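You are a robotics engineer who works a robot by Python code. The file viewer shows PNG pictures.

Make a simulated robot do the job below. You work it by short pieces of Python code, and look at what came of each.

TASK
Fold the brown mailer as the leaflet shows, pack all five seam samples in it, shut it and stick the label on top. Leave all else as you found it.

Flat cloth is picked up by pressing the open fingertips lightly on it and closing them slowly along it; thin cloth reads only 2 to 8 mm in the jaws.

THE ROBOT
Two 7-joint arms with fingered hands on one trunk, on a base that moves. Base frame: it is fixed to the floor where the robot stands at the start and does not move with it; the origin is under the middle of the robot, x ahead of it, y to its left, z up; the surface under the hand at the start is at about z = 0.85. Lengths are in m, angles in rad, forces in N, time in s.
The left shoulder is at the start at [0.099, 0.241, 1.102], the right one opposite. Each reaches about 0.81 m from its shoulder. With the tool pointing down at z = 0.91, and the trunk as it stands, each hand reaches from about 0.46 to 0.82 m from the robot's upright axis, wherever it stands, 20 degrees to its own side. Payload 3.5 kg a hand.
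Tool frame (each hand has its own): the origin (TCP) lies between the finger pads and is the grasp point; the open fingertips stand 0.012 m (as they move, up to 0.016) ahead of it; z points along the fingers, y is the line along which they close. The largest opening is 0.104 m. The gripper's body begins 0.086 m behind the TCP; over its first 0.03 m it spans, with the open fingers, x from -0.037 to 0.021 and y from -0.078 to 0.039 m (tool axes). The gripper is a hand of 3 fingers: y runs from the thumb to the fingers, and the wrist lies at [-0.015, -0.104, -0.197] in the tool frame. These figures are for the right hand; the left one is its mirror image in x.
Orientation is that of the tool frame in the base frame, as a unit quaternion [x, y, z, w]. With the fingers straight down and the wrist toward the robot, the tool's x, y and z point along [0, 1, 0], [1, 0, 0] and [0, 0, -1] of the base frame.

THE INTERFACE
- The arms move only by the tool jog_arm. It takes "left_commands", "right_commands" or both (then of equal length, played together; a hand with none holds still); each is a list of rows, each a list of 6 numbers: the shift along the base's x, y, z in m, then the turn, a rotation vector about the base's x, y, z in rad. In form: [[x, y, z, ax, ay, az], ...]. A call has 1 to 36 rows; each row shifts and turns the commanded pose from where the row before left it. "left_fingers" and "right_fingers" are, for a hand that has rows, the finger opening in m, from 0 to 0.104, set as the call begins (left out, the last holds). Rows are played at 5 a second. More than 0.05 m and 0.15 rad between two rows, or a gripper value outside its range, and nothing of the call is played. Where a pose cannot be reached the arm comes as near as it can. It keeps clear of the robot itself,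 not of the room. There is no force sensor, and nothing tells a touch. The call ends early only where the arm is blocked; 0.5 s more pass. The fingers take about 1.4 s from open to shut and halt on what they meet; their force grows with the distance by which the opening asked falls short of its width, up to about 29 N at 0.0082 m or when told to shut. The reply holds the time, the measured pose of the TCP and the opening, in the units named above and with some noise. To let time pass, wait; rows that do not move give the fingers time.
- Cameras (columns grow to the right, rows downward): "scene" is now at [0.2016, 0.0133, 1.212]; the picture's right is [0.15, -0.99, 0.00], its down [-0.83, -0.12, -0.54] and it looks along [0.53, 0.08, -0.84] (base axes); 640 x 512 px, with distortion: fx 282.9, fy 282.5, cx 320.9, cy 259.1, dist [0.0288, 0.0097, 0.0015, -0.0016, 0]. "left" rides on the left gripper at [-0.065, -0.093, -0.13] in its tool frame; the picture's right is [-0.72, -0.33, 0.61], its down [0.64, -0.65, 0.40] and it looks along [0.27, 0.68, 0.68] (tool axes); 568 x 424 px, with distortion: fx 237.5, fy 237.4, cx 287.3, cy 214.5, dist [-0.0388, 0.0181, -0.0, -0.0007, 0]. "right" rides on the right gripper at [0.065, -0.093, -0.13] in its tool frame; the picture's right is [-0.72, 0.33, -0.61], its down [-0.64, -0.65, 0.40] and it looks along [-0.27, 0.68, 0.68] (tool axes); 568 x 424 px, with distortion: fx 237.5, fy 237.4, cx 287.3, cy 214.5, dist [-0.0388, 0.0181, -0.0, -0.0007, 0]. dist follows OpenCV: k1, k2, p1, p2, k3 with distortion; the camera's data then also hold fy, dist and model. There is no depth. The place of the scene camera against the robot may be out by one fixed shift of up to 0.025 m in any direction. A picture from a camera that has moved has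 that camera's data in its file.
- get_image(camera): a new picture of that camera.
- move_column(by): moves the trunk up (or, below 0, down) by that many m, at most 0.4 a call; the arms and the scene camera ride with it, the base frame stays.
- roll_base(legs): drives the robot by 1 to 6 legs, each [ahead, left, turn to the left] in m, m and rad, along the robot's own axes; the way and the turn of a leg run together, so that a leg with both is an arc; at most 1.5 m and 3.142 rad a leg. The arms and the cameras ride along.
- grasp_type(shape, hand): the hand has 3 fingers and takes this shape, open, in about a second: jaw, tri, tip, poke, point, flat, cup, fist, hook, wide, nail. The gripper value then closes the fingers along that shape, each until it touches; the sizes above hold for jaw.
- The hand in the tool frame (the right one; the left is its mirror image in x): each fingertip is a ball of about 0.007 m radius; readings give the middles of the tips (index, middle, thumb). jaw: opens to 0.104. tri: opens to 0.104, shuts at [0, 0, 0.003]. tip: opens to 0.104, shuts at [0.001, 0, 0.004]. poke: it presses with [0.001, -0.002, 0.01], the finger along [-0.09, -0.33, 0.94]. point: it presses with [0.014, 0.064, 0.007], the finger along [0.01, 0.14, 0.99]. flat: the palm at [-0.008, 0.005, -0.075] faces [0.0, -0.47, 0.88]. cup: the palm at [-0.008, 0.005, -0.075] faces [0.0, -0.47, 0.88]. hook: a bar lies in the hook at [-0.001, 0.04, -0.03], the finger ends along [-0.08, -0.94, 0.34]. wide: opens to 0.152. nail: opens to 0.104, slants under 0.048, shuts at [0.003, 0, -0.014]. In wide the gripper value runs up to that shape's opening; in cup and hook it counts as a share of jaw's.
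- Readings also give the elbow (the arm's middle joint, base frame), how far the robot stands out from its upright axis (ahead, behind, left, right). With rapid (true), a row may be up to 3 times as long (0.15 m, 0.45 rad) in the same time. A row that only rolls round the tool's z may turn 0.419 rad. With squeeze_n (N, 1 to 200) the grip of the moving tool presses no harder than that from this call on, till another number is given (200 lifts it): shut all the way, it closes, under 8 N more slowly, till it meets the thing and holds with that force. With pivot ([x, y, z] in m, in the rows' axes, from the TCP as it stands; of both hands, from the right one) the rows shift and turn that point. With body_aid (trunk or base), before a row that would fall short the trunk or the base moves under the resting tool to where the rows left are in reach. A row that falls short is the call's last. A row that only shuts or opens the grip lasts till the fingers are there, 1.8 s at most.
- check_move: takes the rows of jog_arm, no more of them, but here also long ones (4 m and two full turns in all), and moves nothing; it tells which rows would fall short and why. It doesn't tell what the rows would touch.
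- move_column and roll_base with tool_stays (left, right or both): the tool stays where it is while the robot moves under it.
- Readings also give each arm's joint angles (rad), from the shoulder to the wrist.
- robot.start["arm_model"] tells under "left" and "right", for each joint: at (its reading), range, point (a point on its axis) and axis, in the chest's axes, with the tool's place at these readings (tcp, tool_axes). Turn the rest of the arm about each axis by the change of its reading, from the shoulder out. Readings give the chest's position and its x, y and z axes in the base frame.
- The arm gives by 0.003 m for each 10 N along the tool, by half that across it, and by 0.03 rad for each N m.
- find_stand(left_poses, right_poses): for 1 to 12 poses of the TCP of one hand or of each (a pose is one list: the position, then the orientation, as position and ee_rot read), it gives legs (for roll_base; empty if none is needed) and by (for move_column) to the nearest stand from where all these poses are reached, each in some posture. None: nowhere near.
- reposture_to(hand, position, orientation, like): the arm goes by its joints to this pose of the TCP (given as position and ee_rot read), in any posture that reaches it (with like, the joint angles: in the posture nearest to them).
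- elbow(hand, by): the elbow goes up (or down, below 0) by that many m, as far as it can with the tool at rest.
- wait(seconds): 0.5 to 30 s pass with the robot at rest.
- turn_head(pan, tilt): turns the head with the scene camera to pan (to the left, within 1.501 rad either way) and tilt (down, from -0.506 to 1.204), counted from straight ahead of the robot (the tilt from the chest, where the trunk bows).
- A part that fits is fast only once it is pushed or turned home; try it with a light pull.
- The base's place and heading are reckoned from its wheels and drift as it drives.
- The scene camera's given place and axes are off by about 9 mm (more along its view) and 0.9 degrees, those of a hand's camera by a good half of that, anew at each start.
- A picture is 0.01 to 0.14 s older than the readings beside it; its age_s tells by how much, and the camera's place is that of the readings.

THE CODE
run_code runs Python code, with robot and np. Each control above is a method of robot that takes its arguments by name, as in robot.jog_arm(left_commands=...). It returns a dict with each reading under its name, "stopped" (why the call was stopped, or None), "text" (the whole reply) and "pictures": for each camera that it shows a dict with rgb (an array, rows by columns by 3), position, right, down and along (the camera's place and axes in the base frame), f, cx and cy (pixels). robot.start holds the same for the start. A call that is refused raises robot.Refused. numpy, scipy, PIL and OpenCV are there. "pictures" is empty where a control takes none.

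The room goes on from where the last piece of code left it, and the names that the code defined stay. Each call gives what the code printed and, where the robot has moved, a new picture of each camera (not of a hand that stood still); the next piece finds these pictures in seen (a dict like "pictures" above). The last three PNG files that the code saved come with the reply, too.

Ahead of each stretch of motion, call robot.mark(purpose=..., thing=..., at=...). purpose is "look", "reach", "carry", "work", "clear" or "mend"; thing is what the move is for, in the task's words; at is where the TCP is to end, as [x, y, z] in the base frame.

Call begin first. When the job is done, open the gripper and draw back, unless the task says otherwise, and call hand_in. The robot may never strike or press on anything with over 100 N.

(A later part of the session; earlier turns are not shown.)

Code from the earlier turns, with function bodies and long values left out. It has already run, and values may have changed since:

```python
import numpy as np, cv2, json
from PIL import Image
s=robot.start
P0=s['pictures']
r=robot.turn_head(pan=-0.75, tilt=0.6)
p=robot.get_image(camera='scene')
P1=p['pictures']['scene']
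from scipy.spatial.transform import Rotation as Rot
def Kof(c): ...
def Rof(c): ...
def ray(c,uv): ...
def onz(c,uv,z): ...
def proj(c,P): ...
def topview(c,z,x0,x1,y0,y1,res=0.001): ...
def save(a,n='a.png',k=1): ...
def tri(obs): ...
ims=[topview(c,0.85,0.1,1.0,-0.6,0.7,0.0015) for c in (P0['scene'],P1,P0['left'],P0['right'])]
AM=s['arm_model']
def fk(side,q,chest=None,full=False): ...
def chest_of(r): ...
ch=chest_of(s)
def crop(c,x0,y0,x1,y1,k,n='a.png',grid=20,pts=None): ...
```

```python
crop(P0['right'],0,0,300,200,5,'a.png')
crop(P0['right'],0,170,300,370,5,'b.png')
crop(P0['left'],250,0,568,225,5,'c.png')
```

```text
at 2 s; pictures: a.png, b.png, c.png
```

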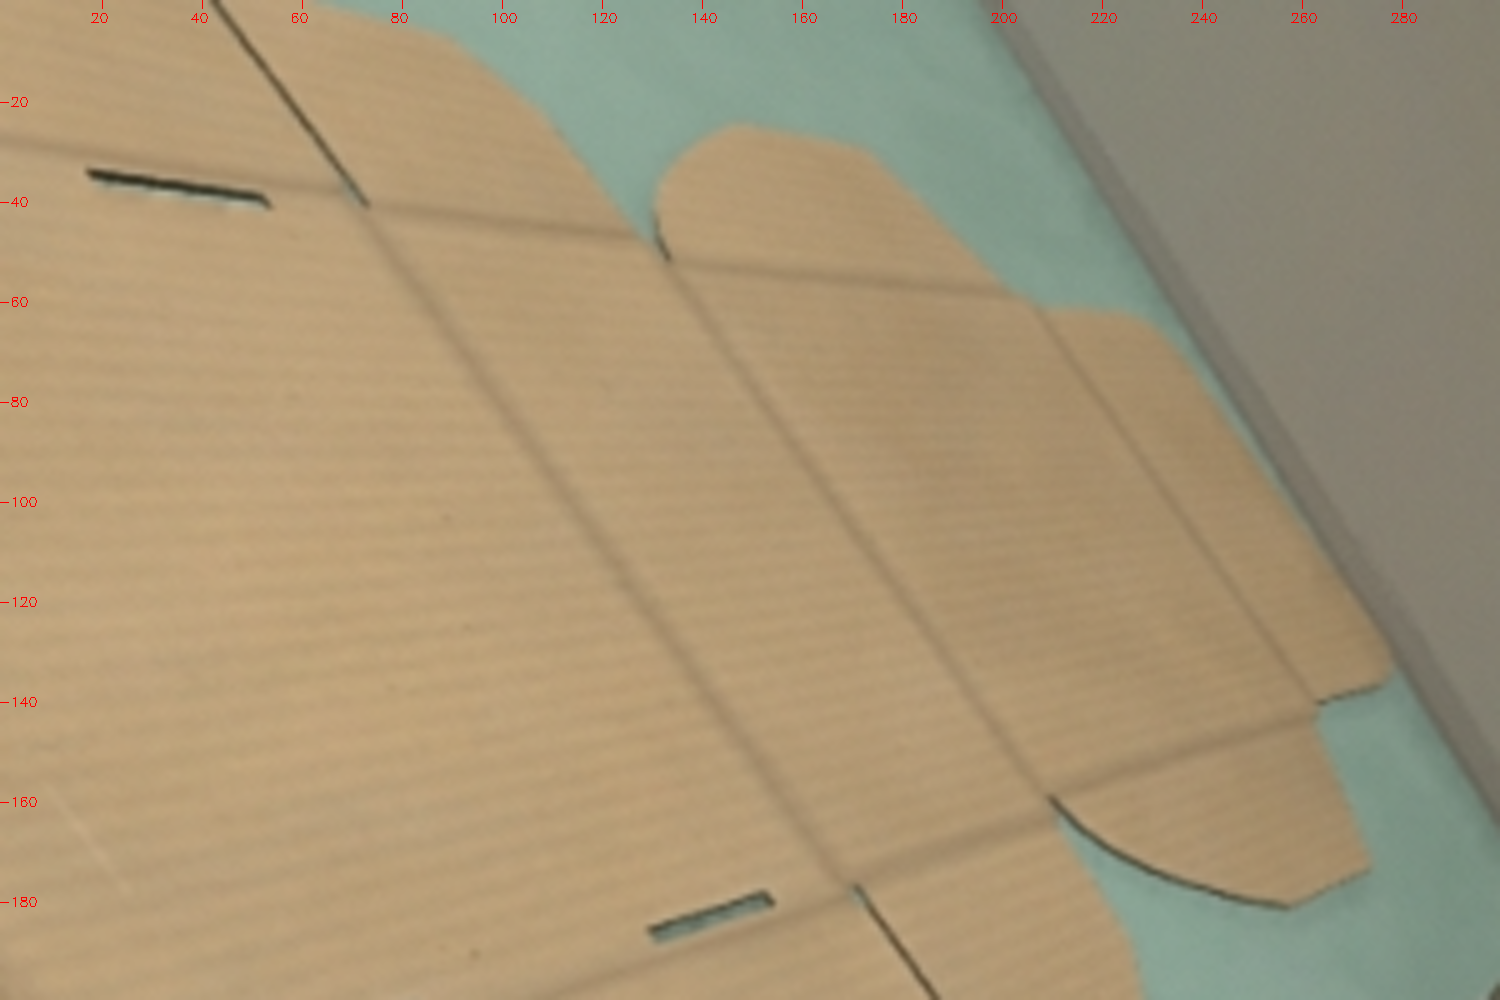

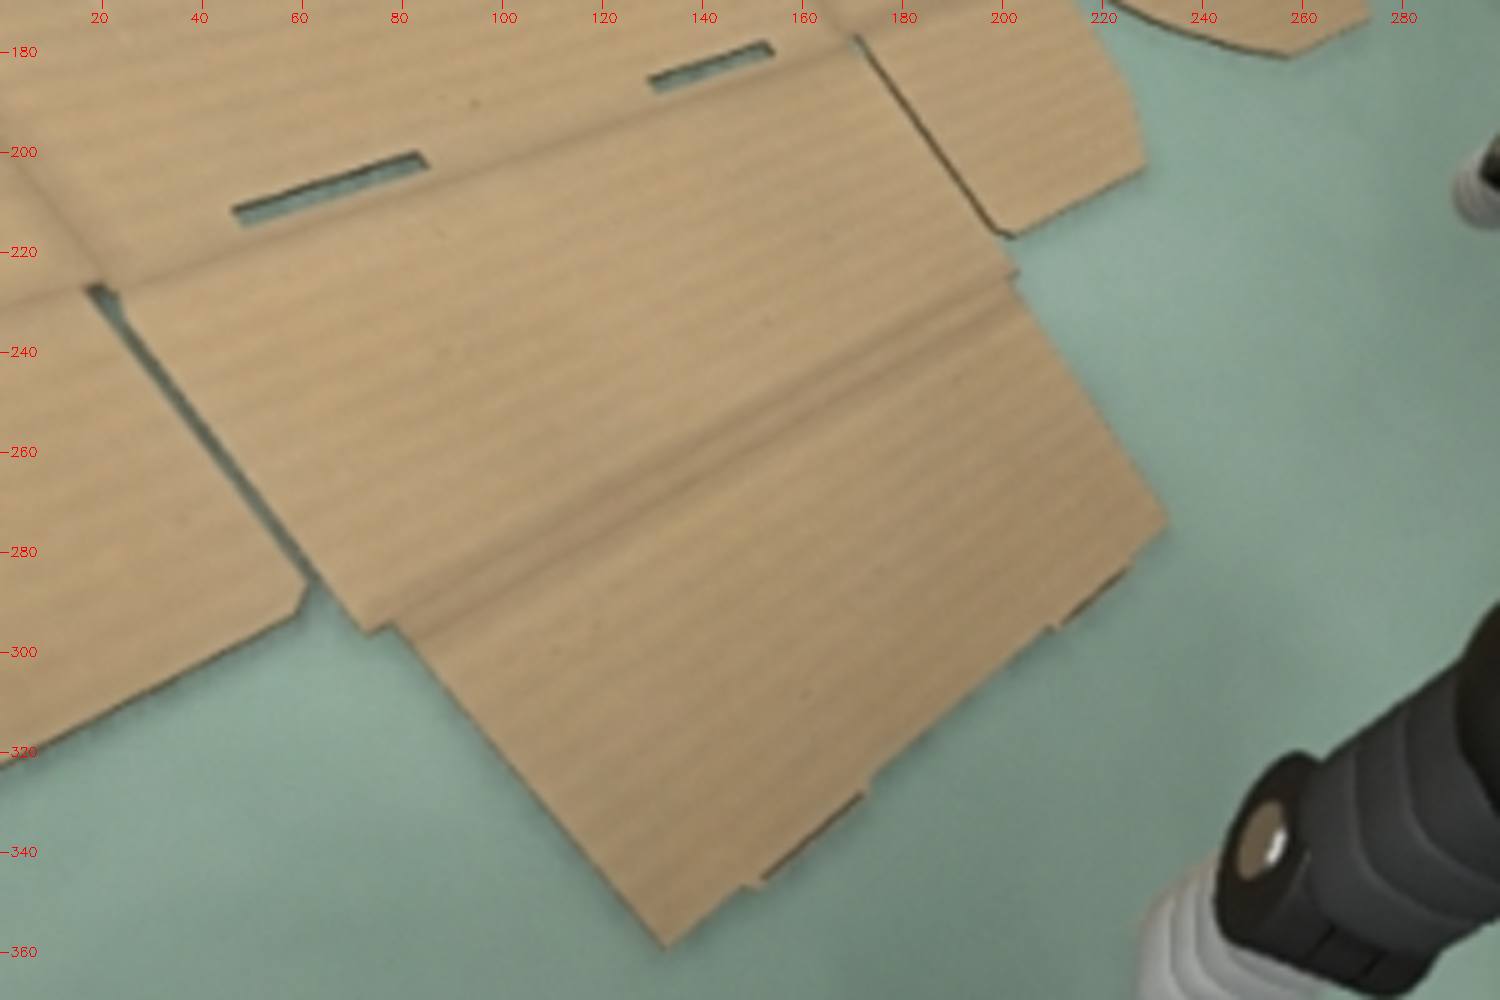

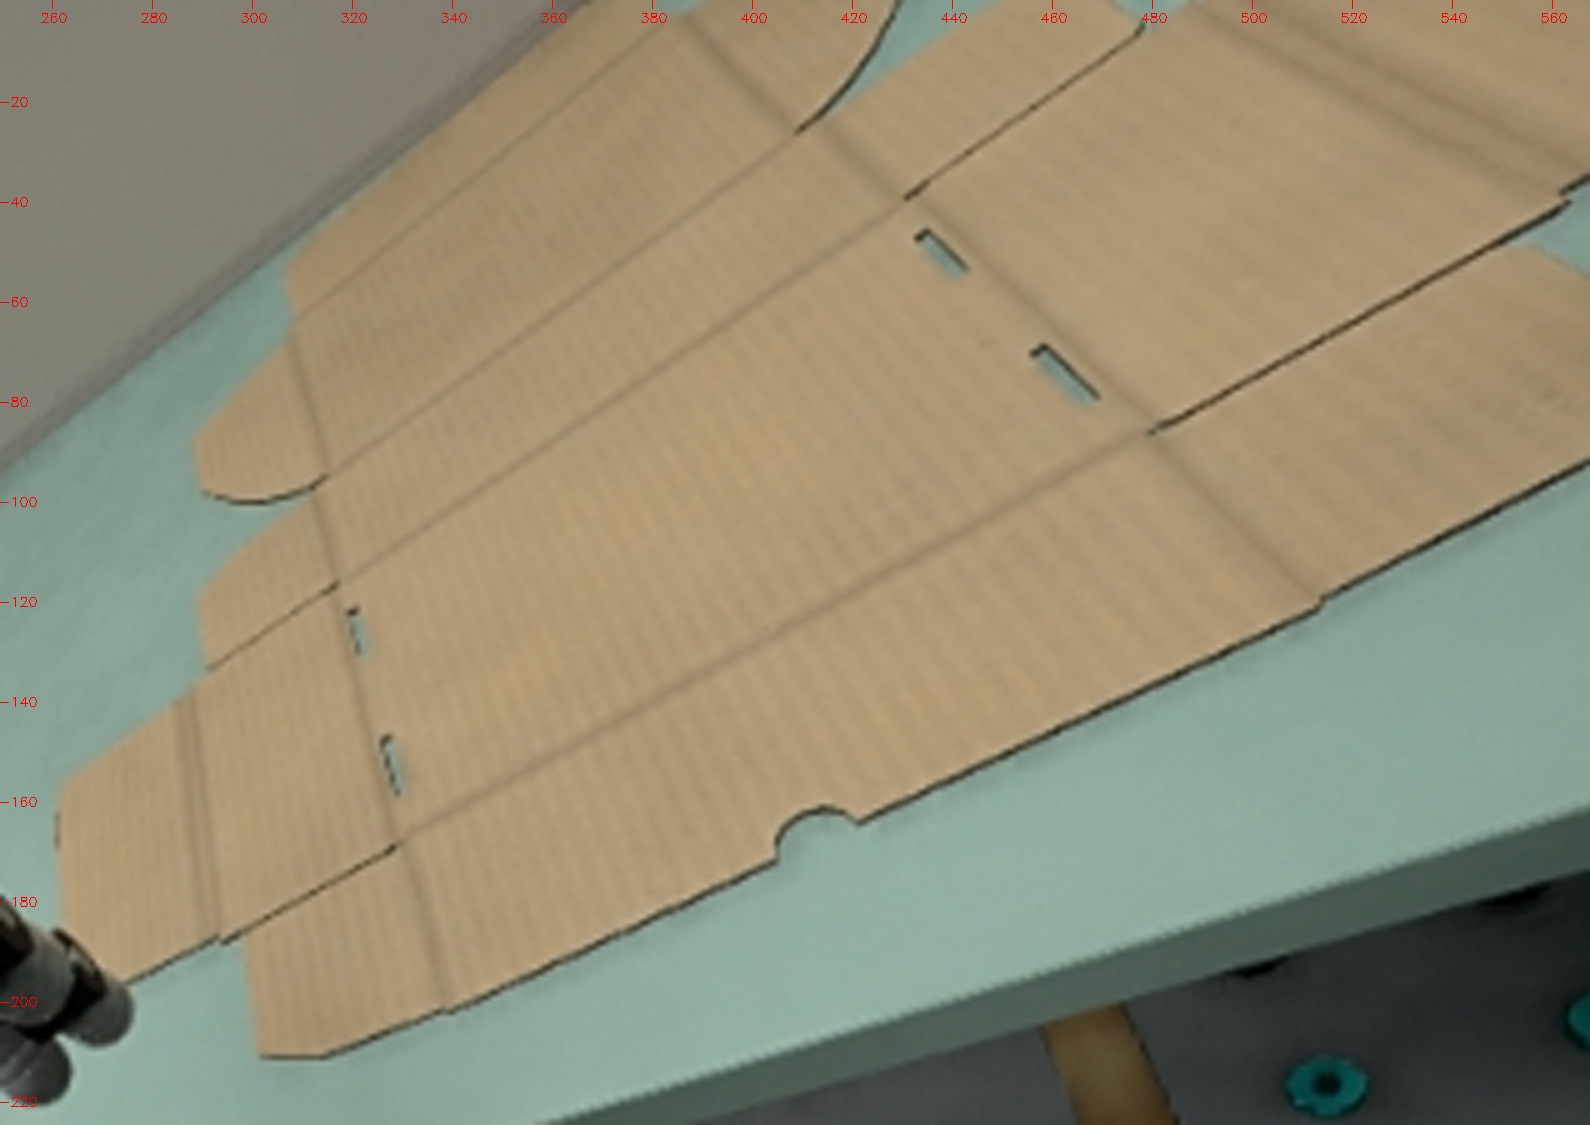

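```python
from scipy.optimize import least_squares
def px(x0,y0,k): return lambda X,Y:(x0+X/k-.5,y0+Y/k-.5)
S=px(150,50,5); Ra=px(0,0,5); Rb=px(0,170,5); L=px(250,0,5)
obs={
'slotRB':{'scene':S(1082,577),'right':Ra(711,917),'left':L(942,253)},
'slotRF':{'scene':S(990,720),'right':Rb(331,189),'left':L(1065,373)},
'slotLB':{'scene':S(577,413),'right':Ra(179,189),'left':L(357,631)},
'slotLF':{'scene':S(458,526),'left':L(392,765)},
'cRB':{'scene':S(1131,522),'right':Ra(853,884),'left':L(905,198)},
'cRF':{'scene':S(956,794),'right':Rb(92,286),'left':L(1150,433)},
'cLB':{'scene':S(621,362),'right':Ra(369,207),'left':L(338,583)},
'cLF':{'scene':S(386,578),'left':L(395,847)},
'lidR0':{'scene':S(1186,407),'right':Ra(1049,795),'left':L(797,132)},
'lidL0':{'scene':S(729,272),'right':Ra(669,261),'left':L(326,477)},
'lidR1':{'scene':S(1291,225),'right':Ra(1317,703),'left':L(672,13)},
'lidL1':{'scene':S(893,128),'right':Ra(1038,308),'left':L(297,315)},
'wingR_a':{'scene':S(1393,368),'right':Ra(1291,906)},
'wingR_b':{'scene':S(1429,301),'right':Ra(1372,868)},
'wingL_a':{'scene':S(675,177),'right':Ra(737,123),'left':L(194,438)},
'tuckR':{'scene':S(1325,172),'right':Ra(1388,680)},
'earRB_a':{'scene':S(1313,570),'right':Rb(1014,236),'left':L(1143,22)},
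'earRB_b':{'scene':S(1358,487),'right':Rb(1146,167)},
'swRF':{'scene':S(1184,880),'right':Rb(366,635),'left':L(1568,203)},
'swRB':{'scene':S(1338,590),'right':Rb(1019,271)},
'iwRF':{'scene':S(1450,960),'right':Rb(666,948)},
'iwRB':{'scene':S(1561,670),'right':Rb(1170,521)},
'swLF':{'scene':S(222,516),'left':L(222,941)},
'iwLB':{'scene':S(303,269),'left':L(62,787)},
'fwR':{'scene':S(848,960),'left':L(1318,606)},
'fwL':{'scene':S(256,713),'left':L(449,1011)},
'notchR':{'scene':S(562,841),'left':L(860,822)},
'notchL':{'scene':S(503,816),'left':L(776,859)},
'earLF_a':{'scene':S(131,616),'left':L(258,1054)},
'earLF_b':{'scene':S(161,659),'left':L(325,1055)},
}
def adj(c,d):
    R=Rof(c); c2=dict(c); c2['position']=np.array(c['position'])+R.T@d[:3]
    R2=Rot.from_rotvec(d[3:]).as_matrix()@R
    c2['right'],c2['down'],c2['along']=R2; return c2
names=list(obs); cams=['scene','right','left']
X0=np.array([tri([(P0[c],np.array(uv)) for c,uv in obs[n].items()])[0] for n in names])
def res(x):
    D=x[:18].reshape(3,6); X=x[18:].reshape(-1,3); r=[]
    for j,c in enumerate(cams):
        cc=adj(P0[c],D[j]); idx=[i for i,n in enumerate(names) if c in obs[n]]
        r+=list(((proj(cc,X[idx])-np.array([obs[names[i]][c] for i in idx]))/0.5).ravel())
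        r+=list(D[j,:3]/(0.01 if j==0 else 0.003))+list(D[j,3:]/(0.01 if j==0 else 0.006))
    r+=list((X[:4,2]-X[:4,2].mean())/0.0003)
    return np.array(r)
sol=least_squares(res,np.r_[np.zeros(18),X0.ravel()])
print(sol.cost,sol.x[:18].reshape(3,6))
X=sol.x[18:].reshape(-1,3); XX=dict(zip(names,X))
O=X[:4].mean(0); v=(XX['slotLB']+XX['slotLF']-XX['slotRB']-XX['slotRF']); yaw=np.arctan2(v[1],v[0])-np.pi/2
print(O,np.degrees(yaw))
Rz=lambda a:Rot.from_rotvec([0,0,a]).as_matrix()
for n in names: print(n,np.round((XX[n]-O)@Rz(yaw)*1000,1))
CAL0=dict(zip(cams,sol.x[:18].reshape(3,6)))
c=adj(P0['scene'],CAL0['scene'])
E=onz(c,[(52.5,137),(320,298),(639,484),(250,33),(500,106),(575,126)],O[2]-0.003); print(E,(E-O)@Rz(yaw))
```

```text
109.41815859064538 [[ 0.     -0.004   0.0132 -0.0048  0.0068 -0.0032]
 [-0.0013 -0.0027  0.0038 -0.0034 -0.0059 -0.0079]
 [ 0.001   0.0008 -0.0059  0.0029 -0.0157  0.0042]]
[0.6408 0.1165 0.8624] -18.95581222368178
slotRB [  39.8 -109.7    0. ]
slotRF [ -39.8 -109.9   -0. ]
slotLB [ 39.8 109.9   0.1]
slotLF [-39.8 109.7  -0. ]
cRB [  77.9 -113.4   -0.4]
cRF [ -76.4 -113.8   -0.4]
cLB [ 78.8 113.6  -0.9]
cLF [-74.6 117.1  -2.2]
lidR0 [ 154.4 -105.5   -0.6]
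lidL0 [154.6 106.2  -0.3]
lidR1 [ 296.  -102.2    2.6]
lidL1 [298.4  97.5   1.7]
wingR_a [ 214.8 -172.9    1.3]
wingR_b [ 259.4 -173.9    6. ]
wingL_a [202.4 154.1  15.6]
tuckR [ 346.6 -101.5    3.9]
earRB_a [  82.2 -183.5   -0.4]
earRB_b [ 131.8 -184.     2.4]
swRF [ -75.6 -193.2   -1.3]
swRB [  77.7 -193.4   -1.7]
iwRF [ -68.5 -273.9   -1.7]
iwRB [  69.7 -273.8   -0.5]
swLF [-75.7 191.7  -0.9]
iwLB [ 69.8 271.7  -0.7]
fwR [-149.2 -113.2   -3. ]
fwL [-150.8  112.2   -1. ]
notchR [-151.   -11.3   -1.3]
notchL [-151.3   10.9   -0.3]
earLF_a [-133.6  182.3   -0.3]
earLF_b [-146.5  156.7    0.4]
[[ 0.635   0.6032  0.8594]
 [ 0.3703  0.0425  0.8594]
 [ 0.2335 -0.2716  0.8594]
 [ 1.1717  0.3683  0.8594]
 [ 0.8749 -0.2716  0.8594]
 [ 0.8136 -0.3983  0.8594]] [[-0.1636  0.4584 -0.003 ]
 [-0.2318 -0.1578 -0.003 ]
 [-0.2592 -0.4994 -0.003 ]
 [ 0.4203  0.4106 -0.003 ]
 [ 0.3475 -0.291  -0.003 ]
 [ 0.3307 -0.4308 -0.003 ]]
at 2 s; pictures: none, as the robot has not moved
```

```python
RD=np.array([[0,1,0],[1,0,0],[0,0,-1.]]).T
def Rx(a): return Rot.from_rotvec([a,0,0]).as_matrix()
def Ry(a): return Rot.from_rotvec([0,a,0]).as_matrix()
D=np.radians
def ik(side,P,T,chest,q0,it=60):
    lo,hi=np.array(AM[side]['range']).T; q=np.array(q0,float)
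    for _ in range(it):
        p,t,pts,axs=fk(side,q,chest,True)
        e=np.r_[P-p,0.25*Rot.from_matrix(T@t.T).as_rotvec()]
        if np.linalg.norm(e)<2e-4: break
        J=np.r_[np.cross(axs,p-pts).T,0.25*axs.T]
        free=np.ones(7,bool)
        for k in range(3):
            Jf=J*free; dq=Jf.T@np.linalg.solve(Jf@Jf.T+1e-4*np.eye(6),e)
            bad=((q>=hi-1e-6)&(dq>0))|((q<=lo+1e-6)&(dq<0))
            if not bad.any(): break
            free&=~bad
        q=np.clip(q+dq*min(1,0.4/(abs(dq).max()+1e-9)),lo,hi)
    return q,np.linalg.norm(e)
import time; t0=time.time()
q0=s['right_joint angles']
for dz,tilt in((0,.223),(0.12,.1),(0.2,0.0),(0.2,0.2)):
    chs=(np.array([0.08*tilt/.223,0,1.105+dz]),Ry(tilt))
    print('dz',dz,tilt)
    for yw in(0,45,90):
        row=[]
        for x in(0.3,0.35,0.4,0.45,0.5,0.55,0.6,0.65,0.7,0.75):
            row.append(''.join('#' if ik('right',np.array([x,y,z]),Rz(D(yw))@RD,chs,q0,30)[1]<1e-3 else '.' for y,z in((0.1,.86),(0,.86),(-0.15,.86),(-0.3,.86),(0,1.0))))
        print(yw,' '.join(row))
print(time.time()-t0)
```

```text
dz 0 0.223
0 ##..# ##..# ##..# ##### ##### ##### ##### ##### .#### ..##.
45 #.... ##.## ##### ##### ##### ##### ##### ##### .#### .....
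90 ##.## ##### ##### ##### ##### ##### ##### .##.. ..... .....
dz 0.12 0.1
0 ##..# ##### ##### ##### ##### ##### ##### .#### ..##. .....
45 ##### ##### ##### ##### ##### ##### ##### .#### ..... .....
90 ##### ##### ##### ##### ##### .#### ..#.# ..... ..... .....
dz 0.2 0.0
0 ##### ##### ##### ##### ##### .#### .#### ....# ..... .....
45 ##### ##### ##### ##### ##### .#### ..#.# ..... ..... .....
90 ##### ##### ##### ##### .#### ....# ..... ..... ..... .....
dz 0.2 0.2
0 ##### ##### ##### ##### ##### ##### ##### .#### ..### .....
45 ##### ##### ##### ##### ##### ##### ##### .#### ....# .....
90 ##### ##### ##### ##### ##### ##### ..#.# ..... ..... .....
4.388610601425171
at 2 s; pictures: none, as the robot has not moved
```

```python
c1=adj(P1,CAL0['scene']); c0=adj(P0['scene'],CAL0['scene'])
BL=onz(c1,[(254.5,288)],0.86)[0]; B2=onz(c1,[(338,272)],0.86)[0]; print(BL,B2,onz(c0,[(541,181)],0.86))
u=(B2-BL)/np.linalg.norm(B2-BL); n=np.array([-u[1],u[0],0])
def f(x):
    w,h,a=x; up=n*np.sin(a)+np.array([0,0,np.cos(a)])
    TR=BL+w*u+h*up; r=list(proj(c1,TR)[0]-[408.5,130.7])
    pts=proj(c1,[BL+up*t for t in np.linspace(0,.3,300)]); r.append(np.min(np.linalg.norm(pts-[238.5,204],axis=1)))
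    return r
x=least_squares(f,[0.4,0.28,0.3]).x; print(x)
up=n*np.sin(x[2])+np.array([0,0,np.cos(x[2])]); LF=np.array([BL,BL+x[0]*u,BL+x[0]*u+x[1]*up,BL+x[1]*up]); print(LF)
print('mat',onz(c1,[(472,410),(456,254),(390,305)],0.86))
# hand camera mount
def mount(r,side,c):
    T=Rot.from_quat(r[side+'_ee_rot']).as_matrix(); p=np.array(r[side+'_position'])
    return T.T@(np.array(c['position'])-p), Rof(c)@T
MT={sd:mount(s,sd,P0[sd]) for sd in('left','right')}
def camat(side,P,T):
    c=dict(P0[side]); c['position']=P+T@MT[side][0]; c['right'],c['down'],c['along']=MT[side][1]@T.T; return c
for P,yw,pt in(((0.50,-0.42,1.05),-60,0),((0.47,-0.45,1.05),-60,-20),((0.48,-0.47,1.03),-65,-10),((0.45,-0.47,1.03),-70,-15)):
    T=Rz(D(yw))@Ry(D(pt))@RD; c=camat('right',np.array(P),T)
    q,e=ik('right',np.array(P),T,ch,q0); pts=fk('right',q,ch,True)[2]
    print(P,yw,pt,proj(c,LF).round().tolist(),q.round(2),round(e,4),pts[3],pts[5])
```

```text
[ 0.6516 -0.3025  0.86  ] [ 0.5691 -0.4733  0.86  ] [[ 0.6428 -0.2974  0.86  ]]
[0.3759 0.2893 0.3178]
[[ 0.6516 -0.3025  0.86  ]
 [ 0.4881 -0.641   0.86  ]
 [ 0.5695 -0.6803  1.1349]
 [ 0.733  -0.3418  1.1349]]
mat [[ 0.2255 -0.3819  0.86  ]
 [ 0.4199 -0.7428  0.86  ]
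 [ 0.4222 -0.4701  0.86  ]]
(0.5, -0.42, 1.05) -60 0 [[21.0, 219.0], [303.0, 249.0], [428.0, 120.0], [-10000.0, -10000.0]] [ 2.13  1.17 -1.48  1.93  1.16 -2.    1.59] 0.0001 [ 0.2346 -0.5073  1.1507] [ 0.4346 -0.337   1.2471]
(0.47, -0.45, 1.05) -60 -20 [[-245.0, 244.0], [255.0, 280.0], [354.0, 138.0], [-10000.0, -10000.0]] [ 2.39  1.29 -1.85  2.26  0.89 -2.01  1.7 ] 0.0 [ 0.1939 -0.5235  1.1549] [ 0.3741 -0.3141  1.1995]
(0.48, -0.47, 1.03) -65 -10 [[-10000.0, -10000.0], [268.0, 256.0], [385.0, 99.0], [-10000.0, -10000.0]] [ 2.06  1.31 -1.49  2.07  0.94 -2.01  1.63] 0.0 [ 0.2014 -0.5245  1.1303] [ 0.4084 -0.3521  1.206 ]
(0.45, -0.47, 1.03) -70 -15 [[-10000.0, -10000.0], [245.0, 245.0], [347.0, 81.0], [-10000.0, -10000.0]] [ 2.63  1.29 -2.15  2.21  1.01 -2.01  1.85] 0.0 [ 0.182  -0.5245  1.168 ] [ 0.3839 -0.3324  1.1934]
at 2 s; pictures: none, as the robot has not moved
```

```python
mask=np.zeros((424,568),np.uint8)
cv2.fillPoly(mask,[np.array([(568,165),(370,140),(280,190),(215,360),(240,395),(420,310),(480,400),(540,424),(568,424)])],1)
mask[:4]=mask[-4:]=1; mask[:,:4]=mask[:,-4:]=1
dist=cv2.distanceTransform(1-mask,cv2.DIST_L2,3)-cv2.distanceTransform(mask,cv2.DIST_L2,3)
G=np.array([BL+a*x[0]*u+b*x[1]*up for a in np.linspace(0.02,.98,6) for b in np.linspace(0.05,.95,4)])
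rng=np.random.default_rng(0); out=[]
for i in range(40000):
    P=np.array([rng.uniform(.36,.56),rng.uniform(-.5,-.15),rng.uniform(.95,1.2)])
    a=rng.uniform([-100,-60,-50],[30,20,50]); T=Rz(D(a[0]))@Ry(D(a[1]))@Rx(D(a[2]))@RD
    uv=proj(camat('right',P,T),G)
    if uv.min()<0 or uv[:,0].max()>567 or uv[:,1].max()>423: continue
    if dist[uv[:,1].astype(int),uv[:,0].astype(int)].min()<0: continue
    U=uv.reshape(6,4,2); w=np.linalg.norm(np.diff(U,axis=0),axis=2).min(); h=np.linalg.norm(np.diff(U,axis=1),axis=2).min()
    cost=np.linalg.norm(P-s['right_position'])+0.25*Rot.from_matrix(T@RD.T).magnitude()
    out.append((min(w,h)-30*cost,w,h,P,a,T))
out.sort(key=lambda o:-o[0]); print(len(out))
for o in out[:15]:
    q,e=ik('right',o[3],o[5],ch,q0); print(np.round(o[:3],1),o[3],o[4].round(),q.round(2),round(e,4))
```

```text
550
[ 9.7 29.8 40.5] [ 0.4048 -0.3066  1.0542] [-88.  11.  48.] [ 2.38  1.2  -1.56  2.51  1.42 -2.01  3.  ] 0.0481
[ 9.1 27.9 33.3] [ 0.3823 -0.3357  1.1569] [-72.  15.  18.] [ 2.97  1.19 -1.88  2.13  1.86 -2.01  2.23] 0.0091
[ 8.8 26.4 39. ] [ 0.3765 -0.2567  1.0248] [-79.   0.  37.] [ 2.97  0.75 -2.21  2.51  1.7  -1.63  3.  ] 0.0592
[ 8.  23.5 36.4] [ 0.3917 -0.2684  1.1998] [-12. -24. -49.] [ 2.97  0.51 -2.01  2.27  1.48 -2.01  1.33] 0.0359
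[ 7.8 27.1 37.9] [ 0.4383 -0.2686  1.0795] [-93.  13.  45.] [ 2.32  1.11 -1.48  2.45  1.41 -2.01  3.  ] 0.0468
[ 7.6 23.1 36.5] [ 0.4019 -0.2919  1.1542] [-25. -28. -44.] [ 2.97  0.39 -2.22  2.3   1.55 -2.01  1.67] 0.0175
[ 7.6 24.5 36.2] [ 0.4886 -0.2672  1.1043] [-90.  12.  15.] [ 2.51  0.8  -1.75  1.9   1.71 -2.    2.65] 0.0
[ 7.5 25.9 29.5] [ 0.4959 -0.3187  1.1745] [-83.  20.   9.] [ 2.7   0.83 -1.88  1.55  1.81 -2.01  2.14] 0.0
[ 7.3 26.1 27.9] [ 0.5129 -0.3387  1.1751] [-85.  20.   4.] [ 2.7   0.76 -1.99  1.37  1.82 -2.01  1.97] 0.0
[ 7.2 23.4 33.1] [ 0.4563 -0.2292  1.1477] [-79.  15.  16.] [ 2.6   0.77 -1.65  1.92  1.84 -2.01  2.57] 0.0
[ 6.9 23.4 33.6] [ 0.3626 -0.2763  1.1585] [-56. -31.  -2.] [ 2.97  0.53 -2.03  2.41  1.74 -2.01  2.37] 0.0478
[ 6.9 24.4 33.4] [ 0.4399 -0.2462  1.1301] [-84.  11.  30.] [ 2.61  0.86 -1.63  2.22  1.72 -2.01  2.91] 0.0002
[ 6.8 23.3 31.9] [ 0.5407 -0.259   1.1432] [-87.  19.   4.] [ 2.51  0.61 -1.81  1.37  1.8  -2.01  2.21] 0.0002
[ 6.7 25.3 35.8] [ 0.4015 -0.261   1.0883] [-88.   6.  35.] [ 2.97  0.88 -2.05  2.45  1.76 -1.8   3.  ] 0.0224
[ 6.7 23.1 35.5] [ 0.4157 -0.2958  1.1335] [-67. -31.   3.] [ 2.97  0.51 -2.21  2.3   1.65 -2.01  2.42] 0.0079
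at 2 s; pictures: none, as the robot has not moved
```

```python
def show(r,keys=('stopped','clock','left_position','left_width','right_position','right_width','robot x, y, heading','chest position','chest axes','trunk travel left (down, up)')):
    for k in keys:
        if k in r: print(k,r[k])
robot.mark(purpose="reach", thing="brown mailer", at=[0.62,-0.03,1.15])
r=robot.move_column(by=0.12); show(r)
r=robot.roll_base(legs=[[0.092,0.308,-0.331]]); print(r['text'])
```

```text
stopped None
clock 3.7
left_position [0.3971, 0.3136, 1.1455]
left_width 0.1033
right_position [0.5615, -0.1458, 1.1511]
right_width 0.104
robot x, y, heading [-0.0006, 0.0015, 0.0]
chest position [0.0409, 0.0007, 1.2249]
chest axes [[0.9936, 0.0, -0.1134], [0.0, 1.0, 0.0], [0.1134, 0.0, 0.9936]]
trunk travel left (down, up) [-0.32, 0.434]
clock: 6.1
left_position: [0.6197, 0.4433, 1.1438]
left_ee_rot: [0.818, 0.575, -0.001, -0.001]
left_width: 0.1033
left_shape: jaw
left_fingertips: [[-0.0066, 0.0582, 0.003], [0.0108, 0.0592, 0.0039], [-0.0005, -0.059, 0.0023]]
left_joint angles: [1.049, 1.194, -0.311, 2.358, 1.311, -1.826, 0.866]
left_elbow: [0.4795, 0.7108, 1.1689]
right_position: [0.6191, -0.0447, 1.1523]
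right_ee_rot: [0.817, 0.576, 0.0, 0.001]
right_width: 0.104
right_shape: jaw
right_fingertips: [[0.0063, 0.058, 0.0034], [-0.0114, 0.0599, 0.0048], [0.0006, -0.0596, 0.002]]
right_joint angles: [1.353, 0.326, -0.634, 1.719, 0.641, -1.988, 0.717]
right_elbow: [0.3532, -0.1377, 1.1497]
trunk travel left (down, up): [-0.319, 0.436]
robot x, y, heading: [0.1404, 0.2812, -0.345]
stands out: [0.636, 0.24, 0.594, 0.392]
chest position: [0.1786, 0.2674, 1.2255]
chest axes: [[0.9355, -0.3348, -0.1132], [0.3369, 0.9415, -0.0004], [0.1067, -0.0378, 0.9936]]
head pan, tilt: [-0.75, 0.6]
at 6 s; pictures: scene, right, left
```

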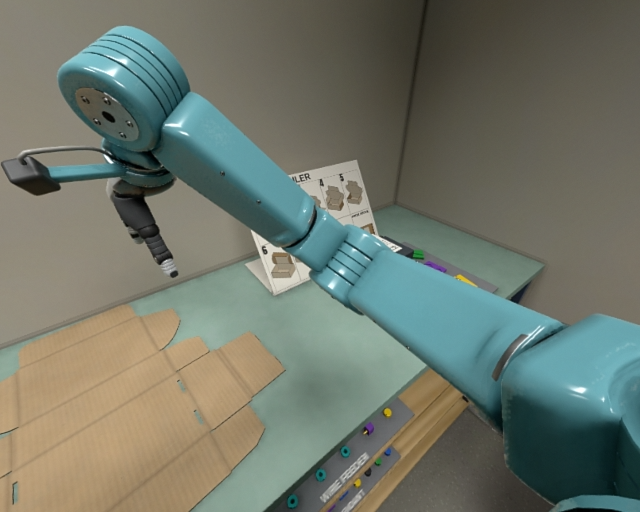

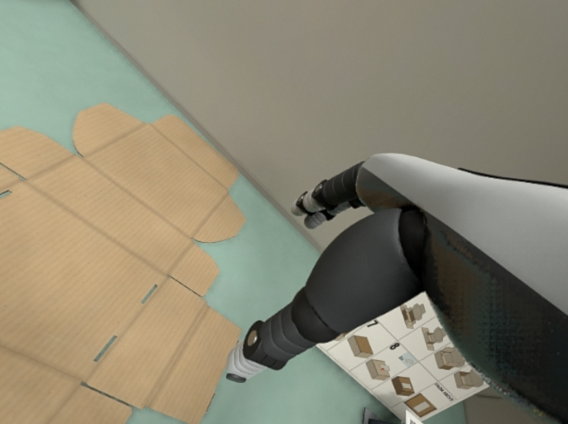

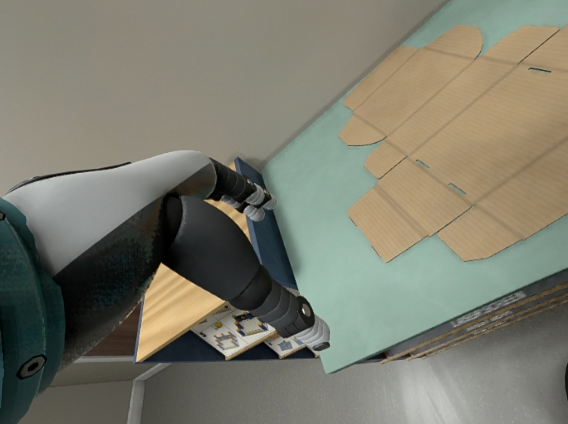

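```python
P2=dict(seen); R2=r
def rect(c,LFq,w=1100,h=850,m=0.05):
    a,b=np.meshgrid(np.linspace(-m,1+m,w),np.linspace(1+m,-m,h))
    Pp=LFq[0]+a.reshape(-1,1)*(LFq[1]-LFq[0])+b.reshape(-1,1)*(LFq[3]-LFq[0])
    uv=proj(c,Pp).astype(np.float32)
    return cv2.remap(c['rgb'],uv[:,0].reshape(h,w),uv[:,1].reshape(h,w),cv2.INTER_CUBIC)
save(rect(P2['right'],LF,m=0.12),'a.png')
save(rect(P0['right'],LF,m=0.12),'b.png')
crop(P2['scene'],340,200,540,320,7,'c.png')
```

```text
at 6 s; pictures: a.png, b.png, c.png
```

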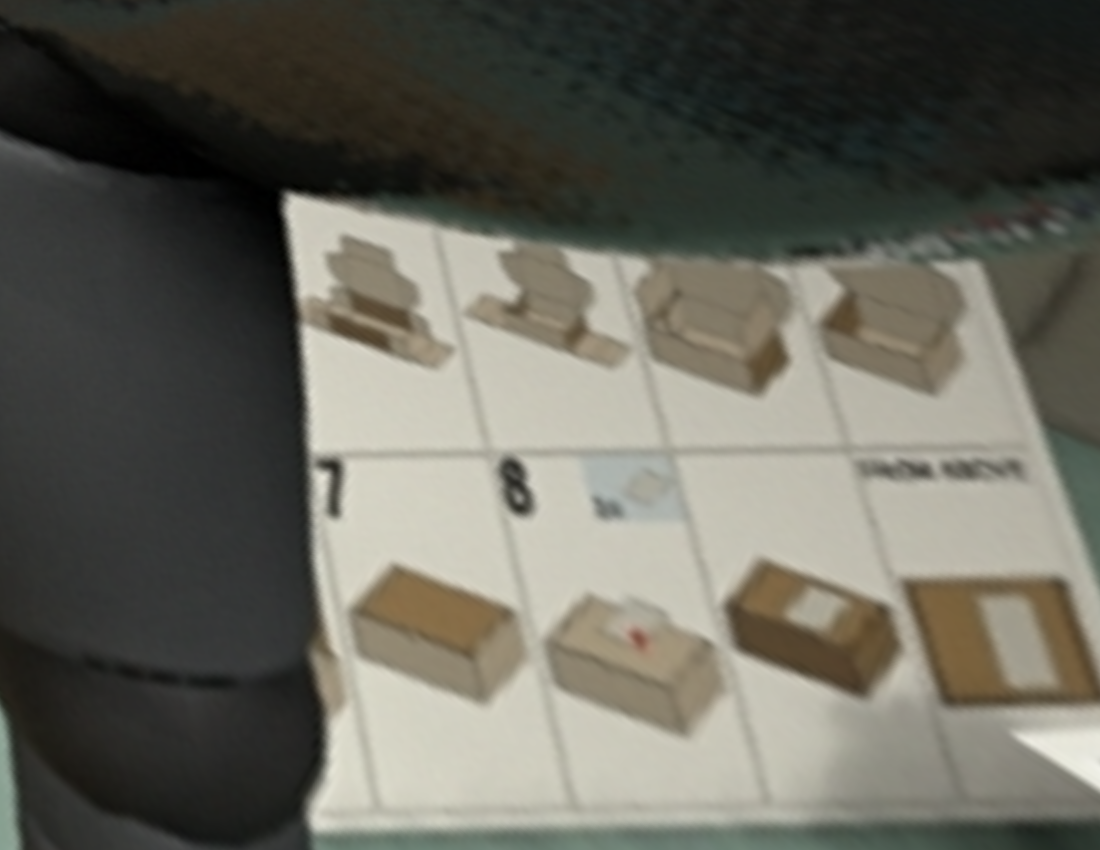

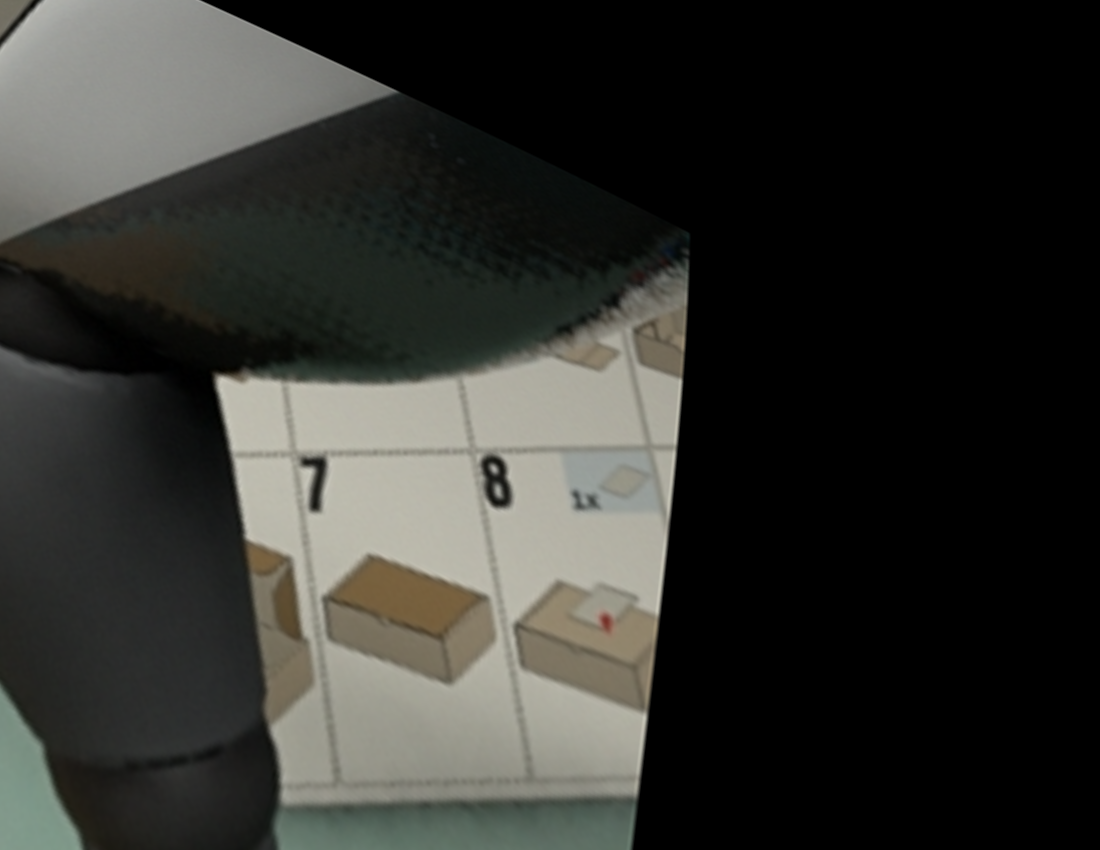

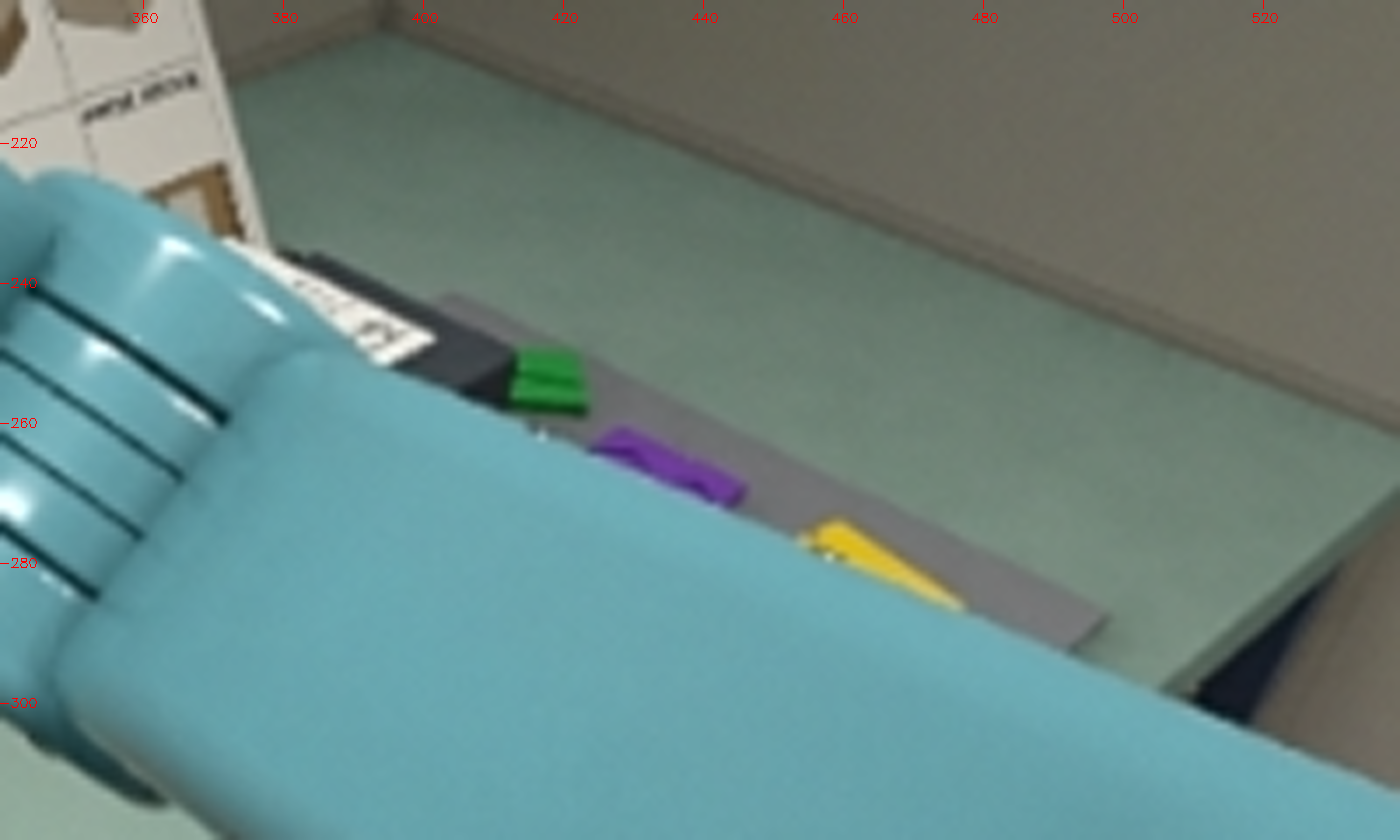

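```python
from scipy.spatial.transform import Slerp
WO=np.array([0.641,0.1165,0.858]); WY=yaw
def W(x,y=None,z=None):
    v=np.array(x if y is None else [x,y,z],float); return WO+v@Rz(WY).T
def toW(P): return (np.array(P)-WO)@Rz(WY)
def ori(yw=0,pt=0,rl=0):
    # degrees; yaw about up, pt>0 tips the fingers toward tool +y (forward), rl about the forward axis
    return Rz(WY+D(yw))@Ry(-D(pt))@Rx(D(rl))@RD
def pose(r,sd): return np.array(r[sd+'_position']),Rot.from_quat(r[sd+'_ee_rot']).as_matrix()
LAST=R2
CMD={sd:pose(R2,sd) for sd in('left','right')}
def dense(p0,wps,n=40,blend=True):
    Ps=[p0[0]];Ts=[p0[1]]
    prev=p0
    for P,T in wps:
        rv=Rot.from_matrix(T@prev[1].T).as_rotvec()
        for t in np.linspace(0,1,n+1)[1:]:
            Ps.append(prev[0]+t*(P-prev[0])); Ts.append(Rot.from_rotvec(t*rv).as_matrix()@prev[1])
        prev=(P,T)
    return np.array(Ps),Rot.from_matrix(np.array(Ts))
def plen(Ps,Rs,v,w):
    d=np.maximum(np.linalg.norm(np.diff(Ps,axis=0),axis=1)/v,(Rs[1:]*Rs[:-1].inv()).magnitude()/w)+1e-9
    return np.r_[0,np.cumsum(d)]
def plan(left=None,right=None,v=0.035,w=0.12,n=None,start=None):
    start=start or CMD; tr={}
    for sd,wp in(('left',left),('right',right)):
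        if wp is not None:
            if isinstance(wp,tuple): wp=[wp]
            Ps,Rs=dense(start[sd],wp,n=40 if len(wp)<6 else 6); tr[sd]=(Ps,Rs,plen(Ps,Rs,v,w))
    Lm=max(t[2][-1] for t in tr.values())
    N=n or max(1,int(np.ceil(Lm+(1 if Lm>3 else 0))))
    wts=np.ones(N)
    if N>3: wts[0]=wts[-1]=0.5
    u=np.r_[0,np.cumsum(wts)]/wts.sum(); out={}
    for sd,(Ps,Rs,S_) in tr.items():
        ss=np.clip(u*S_[-1],0,S_[-1]); Pp=np.array([np.interp(ss,S_,Ps[:,k]) for k in range(3)]).T; Rr=Slerp(S_,Rs)(ss)
        out[sd]=(np.c_[np.diff(Pp,axis=0),(Rr[1:]*Rr[:-1].inv()).as_rotvec()],Pp,Rr.as_matrix())
    return out
def chk(left=None,right=None,**k):
    o=plan(left,right,**k); r=robot.check_move(**{sd+'_commands':o[sd][0].tolist() for sd in o}); print(r['text']); return r
def state(r=None):
    r=r or LAST
    for sd in('left','right'):
        P,T=pose(r,sd); tips=np.array(r[sd+'_fingertips'])
        print(sd,r[sd+'_shape'],'w',r[sd+'_width'],'TCP',(toW(P)*1000).round(1),'err',((P-CMD[sd][0])@Rz(WY)*1000).round(1),'rot',np.degrees(Rot.from_matrix(T@CMD[sd][1].T).as_rotvec()@Rz(WY)).round(1),'q',np.round(r[sd+'_joint angles'],2))
        print('   tipsW',(toW(P+tips@T.T)*1000).round(1).tolist(),'tool',(tips*1000).round(1).tolist())
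def go(left=None,right=None,lf=None,rf=None,pad=0,quiet=False,v=0.035,w=0.12,n=None,**kw):
    global LAST
    o=plan(left,right,v=v,w=w,n=n); N=len(next(iter(o.values()))[0]); i=0
    while i<N:
        j=min(N,i+36-pad); a={sd+'_commands':o[sd][0][i:j].tolist()+([[0]*6]*pad if j==N else []) for sd in o}
        if i==0:
            if lf is not None: a['left_fingers']=lf
            if rf is not None: a['right_fingers']=rf
        r=robot.jog_arm(**a,**kw); LAST=r
        for sd in o: CMD[sd]=(o[sd][1][j],o[sd][2][j])
        if r['stopped']:
            print('STOPPED',r['stopped']); print(r['text'][:600]); state()
            for sd in o: CMD[sd]=pose(r,sd)
            raise RuntimeError('stopped')
        i=j
    if not quiet: state()
    return r
def snap(*cams):
    return {c:robot.get_image(camera=c)['pictures'][c] for c in (cams or ('scene','left','right'))}
print(toW(np.r_[R2['robot x, y, heading'][:2],0]))
for yw,pt in((0,0),(0,25),(30,0),(30,25),(30,45),(45,30),(45,50)):
    print(yw,pt); chk(right=[(W(-0.19,-0.06,0.08),ori(yw,pt)),(W(-0.16,-0.06,0.01),ori(yw,pt))])
```

```text
[-0.527  -0.0068 -0.858 ]
0 0
every row is in reach
right fingertips at the last pose, as now bent (base frame): [[0.527, 0.099, 0.865], [0.522, 0.082, 0.864], [0.414, 0.131, 0.866]]
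0 25
right hand would fall short: row 9, 10 (row 9: the arm would meet the robot's body; short by 0.024 m and 0.035 rad; the last pose is in reach with the trunk moved by 0.05 m; with body_aid the robot looks for a place from which the rows are in reach)
right fingertips at the last pose, as now bent (base frame): [[0.523, 0.1, 0.889], [0.519, 0.083, 0.889], [0.42, 0.129, 0.841]]
30 0
every row is in reach
right fingertips at the last pose, as now bent (base frame): [[0.526, 0.129, 0.865], [0.53, 0.112, 0.864], [0.412, 0.1, 0.866]]
30 25
right hand would fall short: row 8, 9, 10 (row 8: joint 4 at its end (1 is at the shoulder); short by 0.034 m and 0.07 rad; another posture of the arm reaches the last pose; with body_aid the robot looks for a place from which the rows are in reach)
right fingertips at the last pose, as now bent (base frame): [[0.522, 0.128, 0.889], [0.526, 0.112, 0.889], [0.418, 0.102, 0.841]]
30 45
right hand would fall short: row 6, 7, 8, 9, 10 (row 6: joint 4 at its end (1 is at the shoulder); short by 0.009 m and 0.017 rad; another posture of the arm reaches the last pose; with body_aid the robot looks for a place from which the rows are in reach)
right fingertips at the last pose, as now bent (base frame): [[0.511, 0.126, 0.907], [0.516, 0.11, 0.907], [0.43, 0.104, 0.825]]
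45 30
right hand would fall short: row 8, 9, 10 (row 8: joint 4 at its end (1 is at the shoulder); short by 0.031 m and 0.087 rad; another posture of the arm reaches the last pose; with body_aid the robot looks for a place from which the rows are in reach)
right fingertips at the last pose, as now bent (base frame): [[0.514, 0.14, 0.894], [0.523, 0.125, 0.894], [0.425, 0.09, 0.836]]
45 50
right hand would fall short: row 7, 8, 9, 10 (row 7: joint 4 at its end (1 is at the shoulder); short by 0.034 m and 0.122 rad; another posture of the arm reaches the last pose; with body_aid the robot looks for a place from which the rows are in reach)
right fingertips at the last pose, as now bent (base frame): [[0.503, 0.135, 0.91], [0.511, 0.12, 0.91], [0.437, 0.096, 0.821]]
at 6 s; pictures: scene
```

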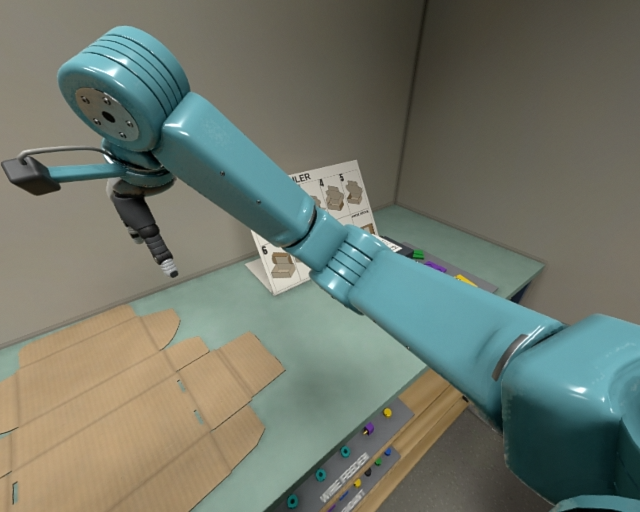

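```python
robot.mark(purpose="reach", thing="brown mailer's front wall", at=W(-0.15,-0.06,0.07).tolist())
r=robot.grasp_type(shape='nail',hand='right'); LAST=r; state()
go(left=(W(0.02,0.06,0.07),ori(-55,10)),right=(W(-0.15,-0.06,0.07),ori(10,0)),lf=0.0,rf=0.03)
P3=snap(); R3=LAST
save(rect(P3['scene'],LF,m=0.15),'a.png')
show(LAST)
```

```text
left jaw w 0.1033 TCP [-126.2  302.2  286. ] err [0.1 0.  0.2] rot [0. 0. 0.] q [ 1.05  1.19 -0.31  2.36  1.31 -1.83  0.87]
   tipsW [[-68.1, 294.7, 282.8], [-66.9, 312.1, 281.9], [-185.2, 302.5, 283.9]] tool [[-6.6, 58.2, 3.0], [10.8, 59.2, 3.9], [-0.5, -59.0, 2.3]]
right nail w 0.1032 TCP [  31.5 -159.5  294.4] err [-0.1  0.1  0.1] rot [0. 0. 0.] q [ 1.35  0.33 -0.63  1.72  0.64 -1.99  0.72]
   tipsW [[89.6, -159.4, 291.4], [27.9, -168.7, 339.9], [-28.1, -158.2, 292.3]] tool [[0.8, 58.1, 3.1], [-9.3, -3.4, -45.5], [0.6, -59.6, 2.0]]
left jaw w 0.0167 TCP [19.5 59.3 70.9] err [-0.5 -0.7  0.9] rot [ 0.1 -0.3  0.3] q [ 0.92  0.52 -0.85  1.66  1.05 -1.03 -0.16]
   tipsW [[21.9, 44.8, 68.8], [36.5, 54.7, 69.5], [8.2, 74.0, 65.3]] tool [[-6.4, 12.7, 4.4], [11.2, 13.1, 3.8], [-0.8, -19.2, 2.3]]
right nail w 0.0302 TCP [-150.7  -59.8   71. ] err [-0.7  0.2  1. ] rot [-0.2 -0.1  0.2] q [ 1.04  0.48 -1.36  2.32  0.41 -1.78  1.35]
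   tipsW [[-129.1, -53.9, 85.6], [-152.4, -68.5, 118.1], [-173.6, -61.2, 86.0]] tool [[1.9, 22.3, -14.6], [-8.5, -3.2, -47.1], [2.6, -22.8, -15.1]]
stopped None
clock 10.1
left_position [0.6787, 0.1663, 0.9289]
left_width 0.0167
right_position [0.4791, 0.1089, 0.929]
right_width 0.0302
robot x, y, heading [0.1407, 0.2816, -0.345]
chest position [0.1801, 0.267, 1.2237]
chest axes [[0.9353, -0.335, -0.1137], [0.3372, 0.9414, 0.0], [0.107, -0.0383, 0.9935]]
trunk travel left (down, up) [-0.319, 0.436]
at 11 s; pictures: scene, right, left, a.png
```

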